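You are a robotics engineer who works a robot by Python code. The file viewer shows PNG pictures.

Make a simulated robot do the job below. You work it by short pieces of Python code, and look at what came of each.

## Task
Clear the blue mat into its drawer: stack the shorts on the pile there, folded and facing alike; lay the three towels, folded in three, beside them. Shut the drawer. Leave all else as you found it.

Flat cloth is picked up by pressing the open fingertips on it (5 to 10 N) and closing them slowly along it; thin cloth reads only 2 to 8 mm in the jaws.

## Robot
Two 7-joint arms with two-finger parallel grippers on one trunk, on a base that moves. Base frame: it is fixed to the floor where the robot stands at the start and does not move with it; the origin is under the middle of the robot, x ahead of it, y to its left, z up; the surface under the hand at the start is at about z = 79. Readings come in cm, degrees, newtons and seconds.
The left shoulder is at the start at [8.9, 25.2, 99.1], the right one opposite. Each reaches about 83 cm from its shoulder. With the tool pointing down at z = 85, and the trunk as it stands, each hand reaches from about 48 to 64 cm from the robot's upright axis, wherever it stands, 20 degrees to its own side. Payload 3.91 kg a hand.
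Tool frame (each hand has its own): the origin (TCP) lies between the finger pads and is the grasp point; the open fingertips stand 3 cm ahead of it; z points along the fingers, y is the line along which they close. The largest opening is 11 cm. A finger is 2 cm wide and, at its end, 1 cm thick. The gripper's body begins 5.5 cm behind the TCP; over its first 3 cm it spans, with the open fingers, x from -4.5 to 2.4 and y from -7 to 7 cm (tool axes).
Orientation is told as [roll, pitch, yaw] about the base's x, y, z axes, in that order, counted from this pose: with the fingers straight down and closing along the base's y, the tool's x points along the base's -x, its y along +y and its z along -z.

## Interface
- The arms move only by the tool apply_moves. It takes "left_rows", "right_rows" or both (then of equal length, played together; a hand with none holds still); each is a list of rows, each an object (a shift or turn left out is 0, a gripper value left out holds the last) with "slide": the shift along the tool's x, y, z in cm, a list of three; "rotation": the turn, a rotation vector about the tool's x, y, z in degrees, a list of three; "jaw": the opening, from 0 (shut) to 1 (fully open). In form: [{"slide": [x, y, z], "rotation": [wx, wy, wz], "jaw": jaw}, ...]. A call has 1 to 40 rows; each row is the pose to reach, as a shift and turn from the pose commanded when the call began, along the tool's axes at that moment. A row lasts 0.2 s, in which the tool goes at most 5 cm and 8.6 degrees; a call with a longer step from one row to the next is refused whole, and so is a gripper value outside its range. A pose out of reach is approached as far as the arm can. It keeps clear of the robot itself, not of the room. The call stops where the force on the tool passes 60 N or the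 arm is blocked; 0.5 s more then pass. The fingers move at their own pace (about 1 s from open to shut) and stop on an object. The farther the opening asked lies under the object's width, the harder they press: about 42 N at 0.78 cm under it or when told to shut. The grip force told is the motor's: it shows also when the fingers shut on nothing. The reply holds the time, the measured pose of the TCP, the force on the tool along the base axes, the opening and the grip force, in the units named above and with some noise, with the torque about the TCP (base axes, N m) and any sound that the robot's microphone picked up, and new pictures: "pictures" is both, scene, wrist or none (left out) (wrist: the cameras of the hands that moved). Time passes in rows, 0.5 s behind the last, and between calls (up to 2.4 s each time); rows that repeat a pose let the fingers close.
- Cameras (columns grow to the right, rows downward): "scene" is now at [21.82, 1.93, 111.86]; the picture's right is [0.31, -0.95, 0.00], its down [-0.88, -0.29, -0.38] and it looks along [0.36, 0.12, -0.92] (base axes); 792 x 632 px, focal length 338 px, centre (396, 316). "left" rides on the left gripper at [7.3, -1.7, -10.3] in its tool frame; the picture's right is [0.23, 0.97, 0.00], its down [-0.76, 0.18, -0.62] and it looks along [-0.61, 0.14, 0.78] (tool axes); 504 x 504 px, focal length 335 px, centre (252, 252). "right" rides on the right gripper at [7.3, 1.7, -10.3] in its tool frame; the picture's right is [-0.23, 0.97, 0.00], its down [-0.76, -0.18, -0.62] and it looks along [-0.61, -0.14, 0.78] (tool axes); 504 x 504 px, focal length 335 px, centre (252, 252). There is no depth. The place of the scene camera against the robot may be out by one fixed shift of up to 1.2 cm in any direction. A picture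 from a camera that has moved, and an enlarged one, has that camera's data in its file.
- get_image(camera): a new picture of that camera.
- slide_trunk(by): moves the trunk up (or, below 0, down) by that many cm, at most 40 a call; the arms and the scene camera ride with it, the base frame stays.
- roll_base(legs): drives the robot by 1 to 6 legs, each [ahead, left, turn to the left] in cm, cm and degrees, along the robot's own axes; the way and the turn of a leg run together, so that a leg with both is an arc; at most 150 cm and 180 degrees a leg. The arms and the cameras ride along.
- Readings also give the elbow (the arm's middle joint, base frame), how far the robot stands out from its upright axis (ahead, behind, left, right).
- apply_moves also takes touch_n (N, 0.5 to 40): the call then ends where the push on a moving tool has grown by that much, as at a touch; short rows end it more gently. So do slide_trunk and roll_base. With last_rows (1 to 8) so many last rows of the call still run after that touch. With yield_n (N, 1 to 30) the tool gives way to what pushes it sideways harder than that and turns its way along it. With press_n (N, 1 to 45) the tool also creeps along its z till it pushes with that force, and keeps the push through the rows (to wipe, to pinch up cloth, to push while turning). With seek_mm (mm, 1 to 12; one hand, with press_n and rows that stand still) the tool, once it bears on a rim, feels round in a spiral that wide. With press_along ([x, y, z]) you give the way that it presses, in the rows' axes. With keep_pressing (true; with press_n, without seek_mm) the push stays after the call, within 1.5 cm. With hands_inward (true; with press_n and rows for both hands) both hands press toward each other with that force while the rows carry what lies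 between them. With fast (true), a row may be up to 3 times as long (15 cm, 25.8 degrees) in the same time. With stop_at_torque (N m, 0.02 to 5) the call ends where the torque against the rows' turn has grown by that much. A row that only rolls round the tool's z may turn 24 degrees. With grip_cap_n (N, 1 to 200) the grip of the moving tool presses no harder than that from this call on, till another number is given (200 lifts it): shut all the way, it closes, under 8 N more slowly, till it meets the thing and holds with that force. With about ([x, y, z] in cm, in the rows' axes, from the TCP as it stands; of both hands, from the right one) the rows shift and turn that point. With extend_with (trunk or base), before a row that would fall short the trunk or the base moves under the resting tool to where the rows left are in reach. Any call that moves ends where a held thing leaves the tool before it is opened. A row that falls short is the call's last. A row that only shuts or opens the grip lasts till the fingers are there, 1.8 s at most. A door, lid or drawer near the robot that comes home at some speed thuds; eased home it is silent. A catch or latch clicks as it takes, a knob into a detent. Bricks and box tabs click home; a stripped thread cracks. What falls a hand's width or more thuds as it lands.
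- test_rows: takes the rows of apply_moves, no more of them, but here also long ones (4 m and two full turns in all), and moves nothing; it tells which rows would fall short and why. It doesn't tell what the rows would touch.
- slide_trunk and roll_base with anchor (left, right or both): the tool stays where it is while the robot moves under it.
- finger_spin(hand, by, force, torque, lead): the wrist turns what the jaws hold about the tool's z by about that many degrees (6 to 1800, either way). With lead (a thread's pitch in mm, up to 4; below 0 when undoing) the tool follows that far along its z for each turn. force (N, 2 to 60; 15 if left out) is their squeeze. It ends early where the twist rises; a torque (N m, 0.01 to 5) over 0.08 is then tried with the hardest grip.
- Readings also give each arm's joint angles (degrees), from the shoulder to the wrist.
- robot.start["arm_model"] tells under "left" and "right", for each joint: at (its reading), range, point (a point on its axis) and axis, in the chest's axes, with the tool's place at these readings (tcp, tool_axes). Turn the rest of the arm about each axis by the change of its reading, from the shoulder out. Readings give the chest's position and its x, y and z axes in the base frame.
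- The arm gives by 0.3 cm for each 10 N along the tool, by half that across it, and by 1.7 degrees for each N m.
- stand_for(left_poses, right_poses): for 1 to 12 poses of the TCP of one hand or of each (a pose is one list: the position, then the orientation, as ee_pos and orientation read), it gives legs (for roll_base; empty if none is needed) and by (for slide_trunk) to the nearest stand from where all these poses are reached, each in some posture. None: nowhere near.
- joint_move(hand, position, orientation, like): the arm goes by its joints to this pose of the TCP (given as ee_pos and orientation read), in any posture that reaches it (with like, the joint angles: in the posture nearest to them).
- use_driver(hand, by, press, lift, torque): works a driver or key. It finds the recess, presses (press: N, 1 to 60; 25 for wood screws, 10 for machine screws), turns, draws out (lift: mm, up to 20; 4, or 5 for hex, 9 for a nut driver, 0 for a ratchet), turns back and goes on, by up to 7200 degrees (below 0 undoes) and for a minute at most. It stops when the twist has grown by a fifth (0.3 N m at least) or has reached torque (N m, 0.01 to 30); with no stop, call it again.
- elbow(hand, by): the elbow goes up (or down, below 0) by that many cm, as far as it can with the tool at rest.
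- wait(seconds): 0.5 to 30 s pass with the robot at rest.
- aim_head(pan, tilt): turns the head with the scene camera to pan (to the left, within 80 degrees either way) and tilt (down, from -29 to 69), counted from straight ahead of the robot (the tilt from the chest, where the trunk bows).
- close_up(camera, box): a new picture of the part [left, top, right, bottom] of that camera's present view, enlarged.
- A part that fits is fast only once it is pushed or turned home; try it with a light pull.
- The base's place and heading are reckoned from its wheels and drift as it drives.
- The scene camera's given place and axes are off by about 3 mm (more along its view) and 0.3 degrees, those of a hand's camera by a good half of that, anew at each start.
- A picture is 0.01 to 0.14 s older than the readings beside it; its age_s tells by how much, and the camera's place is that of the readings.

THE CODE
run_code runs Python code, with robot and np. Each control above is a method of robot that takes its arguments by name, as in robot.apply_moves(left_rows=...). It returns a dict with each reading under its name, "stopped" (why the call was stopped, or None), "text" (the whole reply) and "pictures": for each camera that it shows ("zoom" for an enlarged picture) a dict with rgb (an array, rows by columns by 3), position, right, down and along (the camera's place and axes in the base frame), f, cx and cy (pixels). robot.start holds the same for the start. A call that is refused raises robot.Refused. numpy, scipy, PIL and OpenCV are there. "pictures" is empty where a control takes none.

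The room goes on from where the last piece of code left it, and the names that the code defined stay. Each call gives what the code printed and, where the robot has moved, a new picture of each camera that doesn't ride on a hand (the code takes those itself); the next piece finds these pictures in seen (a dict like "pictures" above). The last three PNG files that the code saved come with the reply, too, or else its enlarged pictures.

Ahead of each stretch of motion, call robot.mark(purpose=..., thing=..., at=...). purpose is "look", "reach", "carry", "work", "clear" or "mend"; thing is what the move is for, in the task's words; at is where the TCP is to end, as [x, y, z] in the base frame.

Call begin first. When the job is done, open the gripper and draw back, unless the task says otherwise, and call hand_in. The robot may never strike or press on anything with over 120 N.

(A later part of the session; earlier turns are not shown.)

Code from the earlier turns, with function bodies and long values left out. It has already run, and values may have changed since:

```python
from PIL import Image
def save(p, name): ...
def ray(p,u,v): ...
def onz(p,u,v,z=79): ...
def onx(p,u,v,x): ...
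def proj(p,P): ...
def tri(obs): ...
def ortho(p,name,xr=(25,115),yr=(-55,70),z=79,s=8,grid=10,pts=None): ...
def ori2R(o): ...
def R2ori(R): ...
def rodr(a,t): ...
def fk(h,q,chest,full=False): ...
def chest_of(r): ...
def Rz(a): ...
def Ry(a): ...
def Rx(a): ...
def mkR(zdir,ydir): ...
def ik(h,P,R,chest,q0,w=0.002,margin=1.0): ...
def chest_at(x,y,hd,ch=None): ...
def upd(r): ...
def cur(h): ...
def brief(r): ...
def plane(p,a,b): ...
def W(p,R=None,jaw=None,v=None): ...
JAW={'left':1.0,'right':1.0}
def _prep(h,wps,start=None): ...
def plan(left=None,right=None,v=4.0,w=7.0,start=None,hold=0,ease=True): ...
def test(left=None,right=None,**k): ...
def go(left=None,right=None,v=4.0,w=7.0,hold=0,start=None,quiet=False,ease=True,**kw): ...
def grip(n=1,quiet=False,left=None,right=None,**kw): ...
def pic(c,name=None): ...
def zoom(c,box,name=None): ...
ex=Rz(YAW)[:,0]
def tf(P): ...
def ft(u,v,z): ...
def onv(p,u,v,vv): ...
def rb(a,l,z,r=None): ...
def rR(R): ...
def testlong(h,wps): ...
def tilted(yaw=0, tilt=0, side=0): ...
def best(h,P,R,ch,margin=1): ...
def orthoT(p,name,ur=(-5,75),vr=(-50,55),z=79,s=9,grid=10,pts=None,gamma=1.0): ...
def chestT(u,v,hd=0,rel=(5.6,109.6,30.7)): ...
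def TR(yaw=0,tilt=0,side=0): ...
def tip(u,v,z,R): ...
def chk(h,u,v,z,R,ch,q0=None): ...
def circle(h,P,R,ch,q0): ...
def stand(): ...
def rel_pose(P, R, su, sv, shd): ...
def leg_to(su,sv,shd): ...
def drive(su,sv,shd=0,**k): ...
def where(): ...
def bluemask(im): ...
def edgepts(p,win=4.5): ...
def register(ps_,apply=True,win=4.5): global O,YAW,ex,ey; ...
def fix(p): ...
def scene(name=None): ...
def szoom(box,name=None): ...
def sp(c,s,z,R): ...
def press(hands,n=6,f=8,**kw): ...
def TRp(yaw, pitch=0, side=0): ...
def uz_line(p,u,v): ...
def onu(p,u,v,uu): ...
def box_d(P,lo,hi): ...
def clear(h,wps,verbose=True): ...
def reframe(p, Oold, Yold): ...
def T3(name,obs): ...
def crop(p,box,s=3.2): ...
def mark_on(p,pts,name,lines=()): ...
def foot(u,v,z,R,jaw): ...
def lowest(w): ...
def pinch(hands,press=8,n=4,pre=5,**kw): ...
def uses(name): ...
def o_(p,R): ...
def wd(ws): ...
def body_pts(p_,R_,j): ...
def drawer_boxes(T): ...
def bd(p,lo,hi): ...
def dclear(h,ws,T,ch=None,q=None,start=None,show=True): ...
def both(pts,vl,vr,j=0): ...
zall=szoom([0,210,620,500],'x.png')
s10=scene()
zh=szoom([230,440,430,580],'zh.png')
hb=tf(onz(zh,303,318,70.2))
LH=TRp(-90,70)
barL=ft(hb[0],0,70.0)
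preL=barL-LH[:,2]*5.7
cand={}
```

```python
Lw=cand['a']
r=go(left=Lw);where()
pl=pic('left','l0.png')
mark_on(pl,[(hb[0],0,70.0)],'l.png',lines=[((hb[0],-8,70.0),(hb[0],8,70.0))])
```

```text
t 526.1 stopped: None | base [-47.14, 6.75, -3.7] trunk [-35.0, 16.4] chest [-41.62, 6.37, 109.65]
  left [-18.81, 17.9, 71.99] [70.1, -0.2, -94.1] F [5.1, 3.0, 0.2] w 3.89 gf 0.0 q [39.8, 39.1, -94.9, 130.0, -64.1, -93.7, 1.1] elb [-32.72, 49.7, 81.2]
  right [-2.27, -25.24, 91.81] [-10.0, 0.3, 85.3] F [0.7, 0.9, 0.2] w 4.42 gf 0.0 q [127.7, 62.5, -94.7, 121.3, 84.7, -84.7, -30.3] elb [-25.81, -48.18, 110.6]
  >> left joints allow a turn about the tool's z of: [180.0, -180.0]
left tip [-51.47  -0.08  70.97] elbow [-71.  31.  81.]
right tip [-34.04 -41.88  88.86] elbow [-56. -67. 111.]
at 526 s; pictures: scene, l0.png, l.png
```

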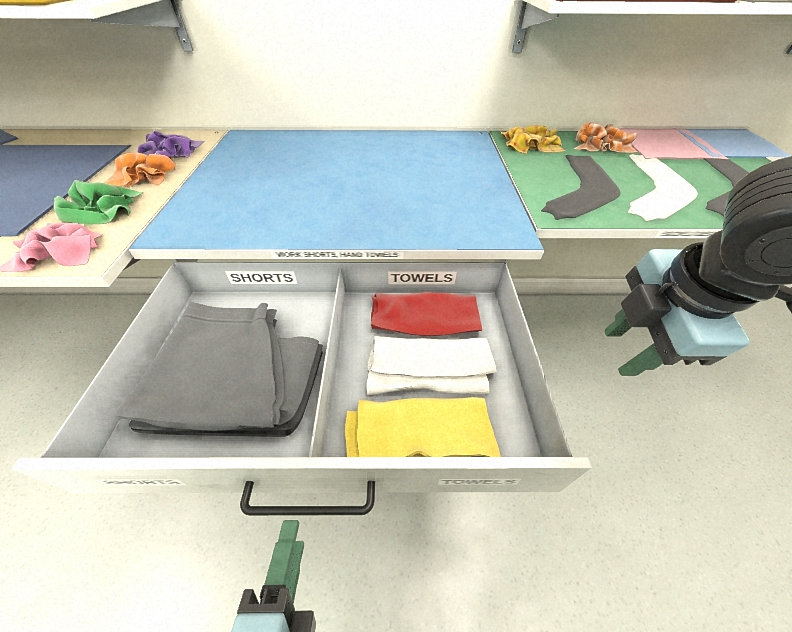

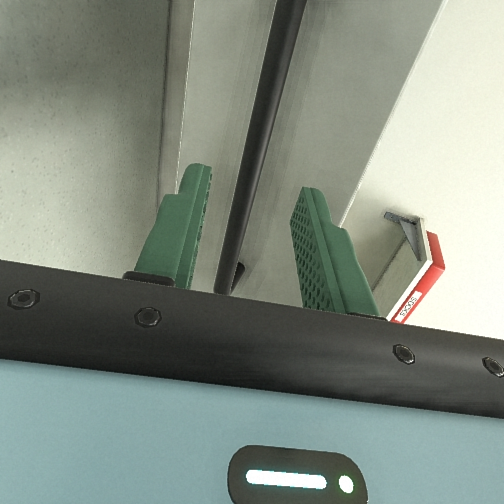

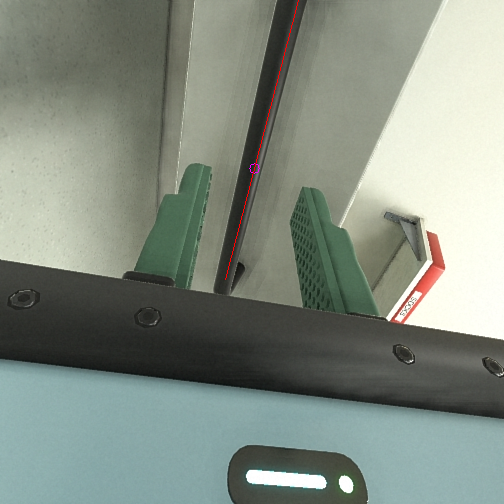

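```python
gL=ft(hb[0]+0.2,0,69.85)-LH[:,2]*0.9
r=go(left=[W(gL,LH,0.3)],v=1.5,touch_n=8,quiet=True);print(r['stopped'],r['left_force'])
if r['stopped'] is None:
    r=grip(left=0,quiet=True);print(r['left_grip_width'],r['left_force'])
    if 0.9<r['left_grip_width']<1.5:
        G1,RG1=cur('left')
        robot.mark(purpose="work",thing="drawer (push shut)",at=[float(a) for a in G1+ex*44.5])
        r=go(left=[W(G1+ex*3,RG1,0,v=1.2),W(G1+ex*37,RG1,0,v=2.0),W(G1+ex*41.3,RG1,0,v=1.0)]);where()
        print(r['text'])
```

```text
None [-0.2, 0.0, -0.2]
1.18 [0.6, 0.4, 1.9]
t 534.8 stopped: None | base [-47.14, 6.75, -3.7] trunk [-35.0, 16.4] chest [-41.56, 6.4, 109.61]
  left [27.18, 14.69, 69.98] [69.8, 0.0, -94.2] F [-2.4, 5.7, -8.6] w 1.18 gf 42.2 q [79.9, 14.2, -74.0, 56.2, -25.6, -39.5, 4.0] elb [-12.3, 34.92, 87.7]
  right [-2.23, -25.2, 91.81] [-10.0, 0.3, 85.4] F [0.4, 0.9, 0.2] w 4.42 gf 0.1 q [127.7, 62.5, -94.7, 121.3, 84.8, -84.8, -30.3] elb [-25.8, -48.19, 110.5]
  >> left joints allow a turn about the tool's z of: [220.0, -200.0]
left tip [-5.38  0.17 68.94] elbow [-49.  17.  88.]
right tip [-34.   -41.84  88.86] elbow [-56. -67. 110.]
time_s: 534.8
left_ee_pos: [27.18, 14.69, 69.98]
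left_orientation: [69.8, 0.0, -94.2]
left_force: [-2.4, 5.7, -8.6]
left_moment: [-0.26, -0.09, 0.03]
left_grip_width: 1.18
left_gripper_force: 42.2
left_joint angles: [79.9, 14.2, -74.0, 56.2, -25.6, -39.5, 4.0]
left_elbow: [-12.3, 34.92, 87.7]
right_ee_pos: [-2.23, -25.2, 91.81]
right_orientation: [-10.0, 0.3, 85.4]
right_force: [0.4, 0.9, 0.2]
right_moment: [-0.12, 0.05, -0.01]
right_grip_width: 4.42
right_gripper_force: 0.1
right_joint angles: [127.7, 62.5, -94.7, 121.3, 84.8, -84.8, -30.3]
right_elbow: [-25.8, -48.19, 110.5]
left joints allow a turn about the tool's z of: [220.0, -200.0]
trunk travel left (down, up): [-35.0, 16.4]
robot x, y, heading: [-47.14, 6.75, -3.7]
stands out: [77.0, 31.0, 38.0, 60.0]
chest position: [-41.56, 6.4, 109.61]
chest axes: [[0.857, -0.0606, -0.5117], [0.0702, 0.9975, -0.0005], [0.5105, -0.0355, 0.8591]]
head pan, tilt: [0.0, 48.0]
at 535 s; pictures: scene
```

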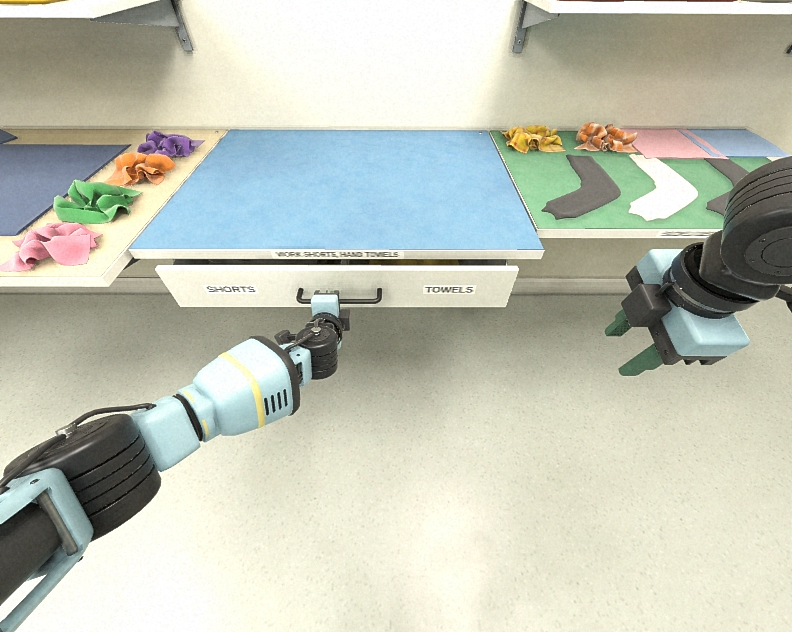

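```python
p1,R1=cur('left');d=R1.T@ex
ss=list(np.cumsum([0.3,0.45,0.45,0.4,0.3,0.22]+[0.13]*20))
rows=[dict(slide=[float(a) for a in d*s],jaw=0.0) for s in ss]
r=upd(robot.apply_moves(left_rows=rows,touch_n=9));print(r['text'][:600]);where()
print('travel',(cur('left')[0]-G1)@ex)
print([l for l in r['text'].split('\n') if 'sound' in l.lower() or 'thud' in l.lower() or 'click' in l.lower()],r['stopped'])
z=szoom([120,230,560,330],'z.png')
```

```text
time_s: 540.0
left_ee_pos: [31.08, 14.43, 69.99]
left_orientation: [69.8, -0.1, -94.0]
left_force: [-5.0, 3.0, -0.2]
left_moment: [-0.11, -0.07, -0.07]
left_grip_width: 1.18
left_gripper_force: 41.8
left_joint angles: [84.0, 6.0, -72.7, 37.2, -29.1, -29.8, 8.2]
left_elbow: [-10.91, 30.1, 89.3]
right_ee_pos: [-2.28, -25.28, 91.8]
right_orientation: [-10.0, 0.3, 85.3]
right_force: [0.4, 1.0, 0.2]
right_moment: [-0.12, 0.05, -0.02]
right_grip_width: 4.42
right_gripper_force: 0.0
right_joint angles: [127.7, 62.5, -94.7, 121.3, 84.8, -84.8, -30.3]
right_elbow: [-25.8, -48.19, 110.5]
left joints all
left tip [-1.47  0.21 68.95] elbow [-47.  13.  89.]
right tip [-34.05 -41.92  88.85] elbow [-56. -67. 110.]
travel 45.22668398905792
[] stopped in row 24 (left hand): the force on the tool changed by as much as was asked; the commanded pose now lies on the row's line, as far along as the tool got
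at 540 s; pictures: scene, z.png
```

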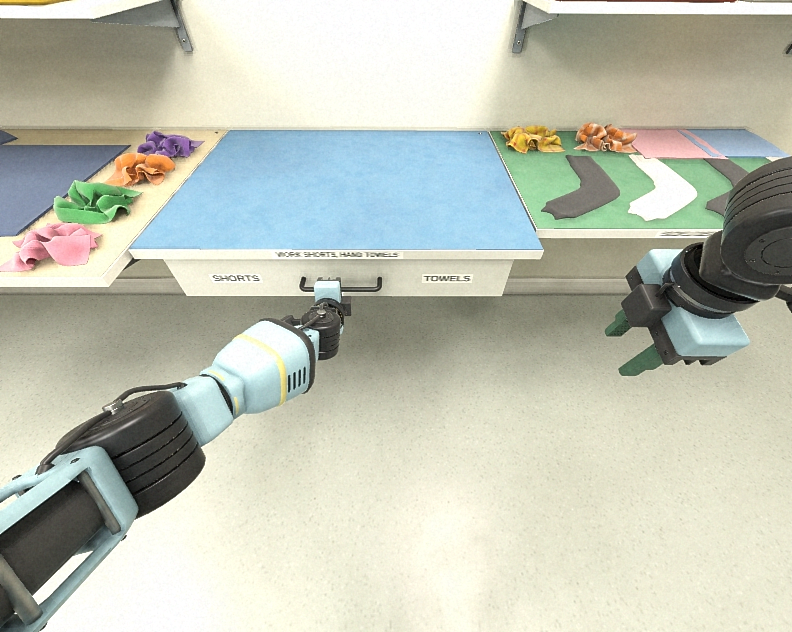

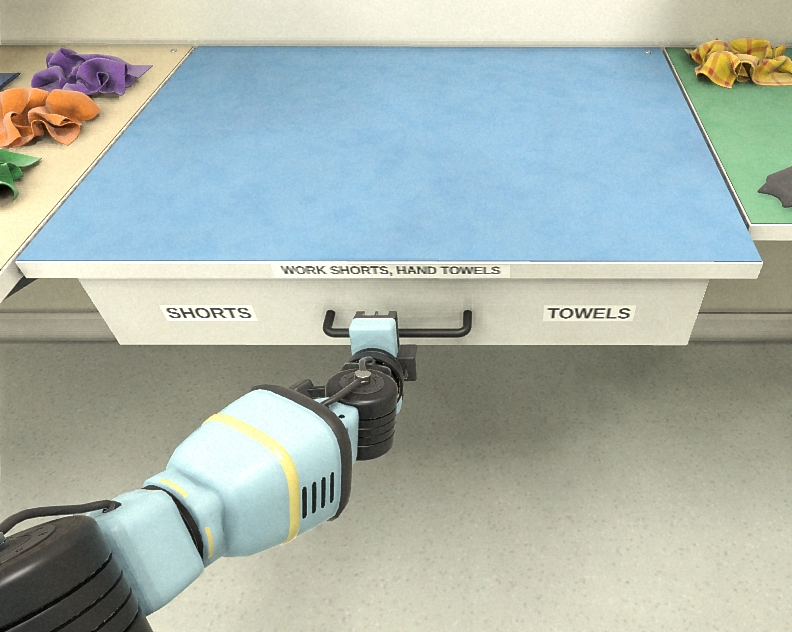

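```python
p1,R1=cur('left');Re=TRp(-90,55)
Lw=[W(p1-R1[:,2]*5.5,R1,0.4,v=2.0),W(tip(-24,8,80,Re),Re,0.6)]
JAW['left']=0.38;r=test(left=Lw);JAW['left']=0.0
if 'every row' in r['text']:
    robot.mark(purpose="clear",thing="drawer handle",at=[float(a) for a in Lw[-1]['p']])
    grip(left=0.38,quiet=True)
    r=go(left=Lw,v=3.5);where()
sF=scene();z=szoom([120,215,560,345],'z.png')
```

```text
rows 10
every row is in reach
t 544.4 stopped: None | base [-47.14, 6.75, -3.7] trunk [-35.0, 16.4] chest [-41.61, 6.35, 109.6]
  left [9.53, 23.76, 81.77] [54.9, 0.3, -94.3] F [0.2, 0.1, -0.2] w 6.58 gf 0.1 q [78.4, 48.9, -70.6, 121.8, 7.8, -73.0, -15.5] elb [-18.09, 53.29, 93.1]
  right [-2.27, -25.27, 91.81] [-10.0, 0.3, 85.3] F [0.6, 0.9, 0.2] w 4.42 gf 0.0 q [127.8, 62.5, -94.7, 121.3, 84.8, -84.8, -30.3] elb [-25.8, -48.19, 110.5]
  >> left joints allow a turn about the tool's z of: [210.0, -230.0]
left tip [-24.02   7.9   80.05] elbow [-56.  35.  93.]
right tip [-34.04 -41.91  88.86] elbow [-56. -67. 110.]
at 544 s; pictures: scene, z.png
```

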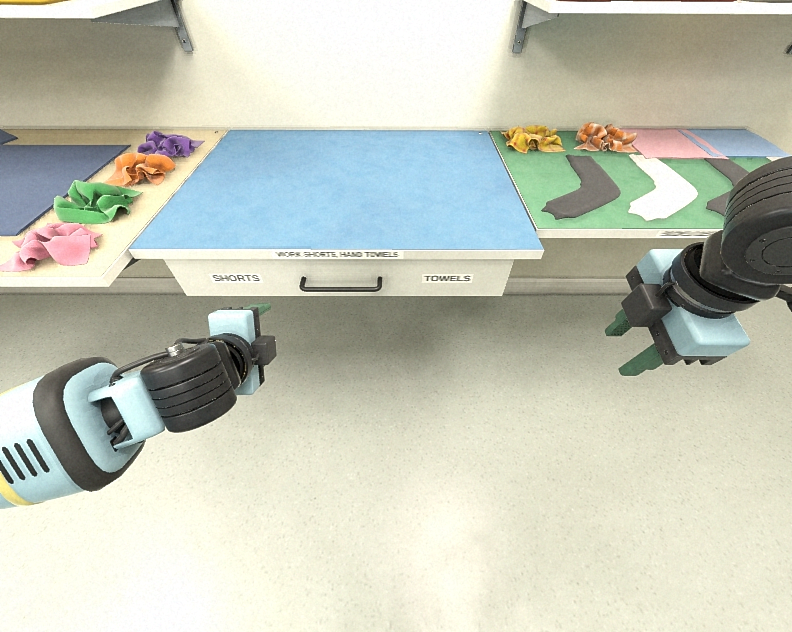

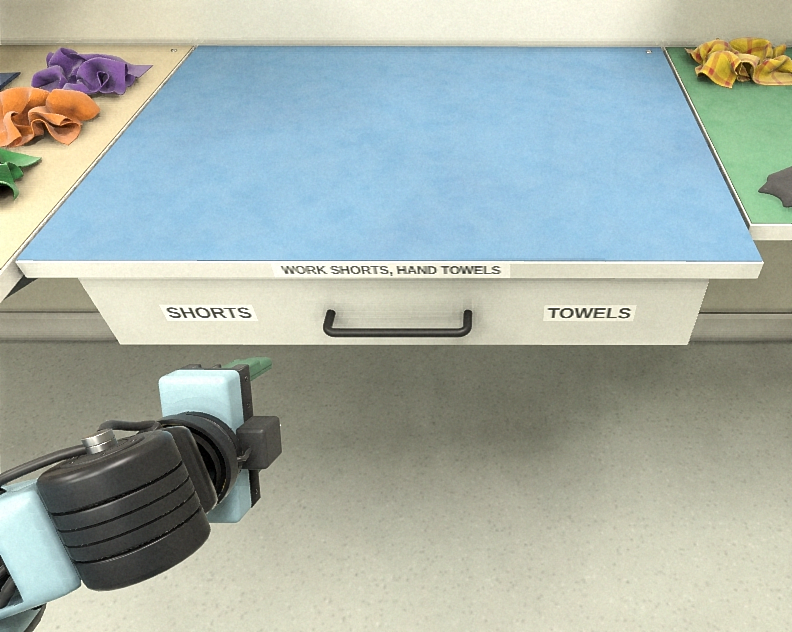

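```python
print('bar now',tf(onz(z,398,331,70.2)).round(2),'(shut before: u -3.75)')
print('table edge',tf(onz(z,398,261,79)).round(2))
p00=robot.start['pictures']['scene']
a=orthoT(p00,None,ur=(-15,72),vr=(-100,100),z=79,s=5,grid=10)
b=orthoT(sF,None,ur=(-15,72),vr=(-100,100),z=79,s=5,grid=10)
Image.fromarray(np.vstack([a,b])).save('o.png')
```

```text
bar now [-2.98 -0.62 70.2 ] (shut before: u -3.75)
table edge [ 0.1  -1.33 79.  ]
at 544 s; pictures: o.png
```

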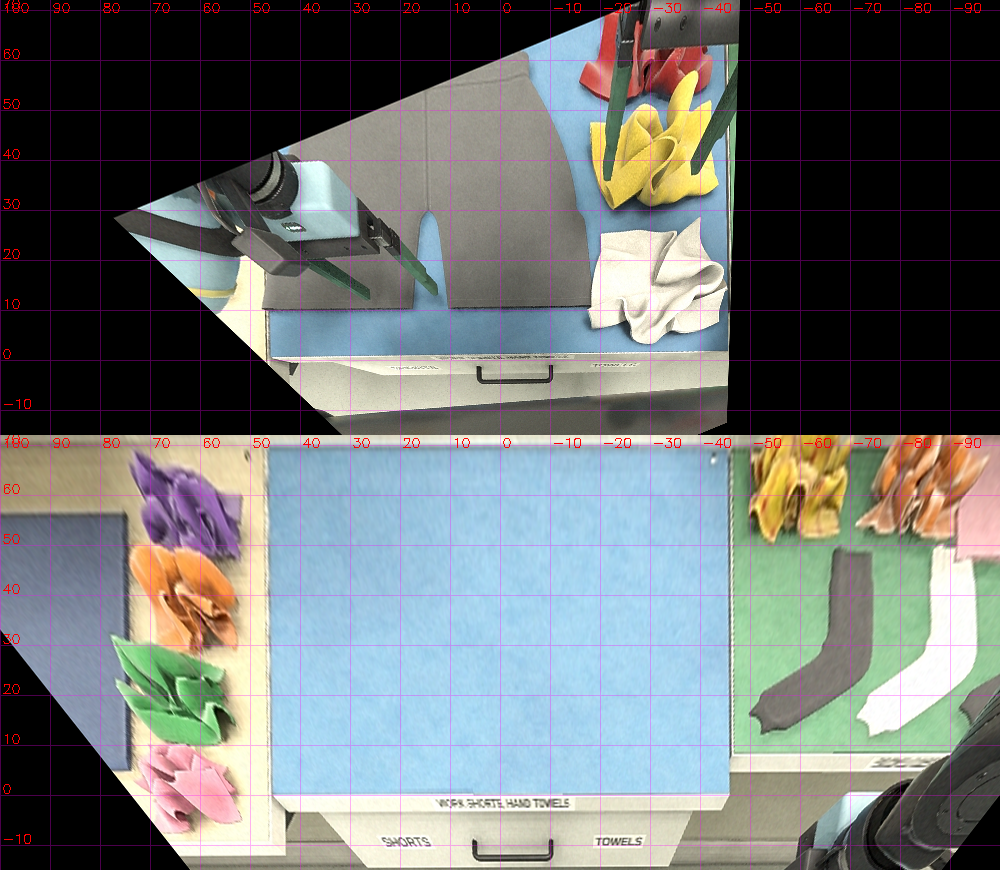

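Request:
hand_in()

```text
Handed in.
```

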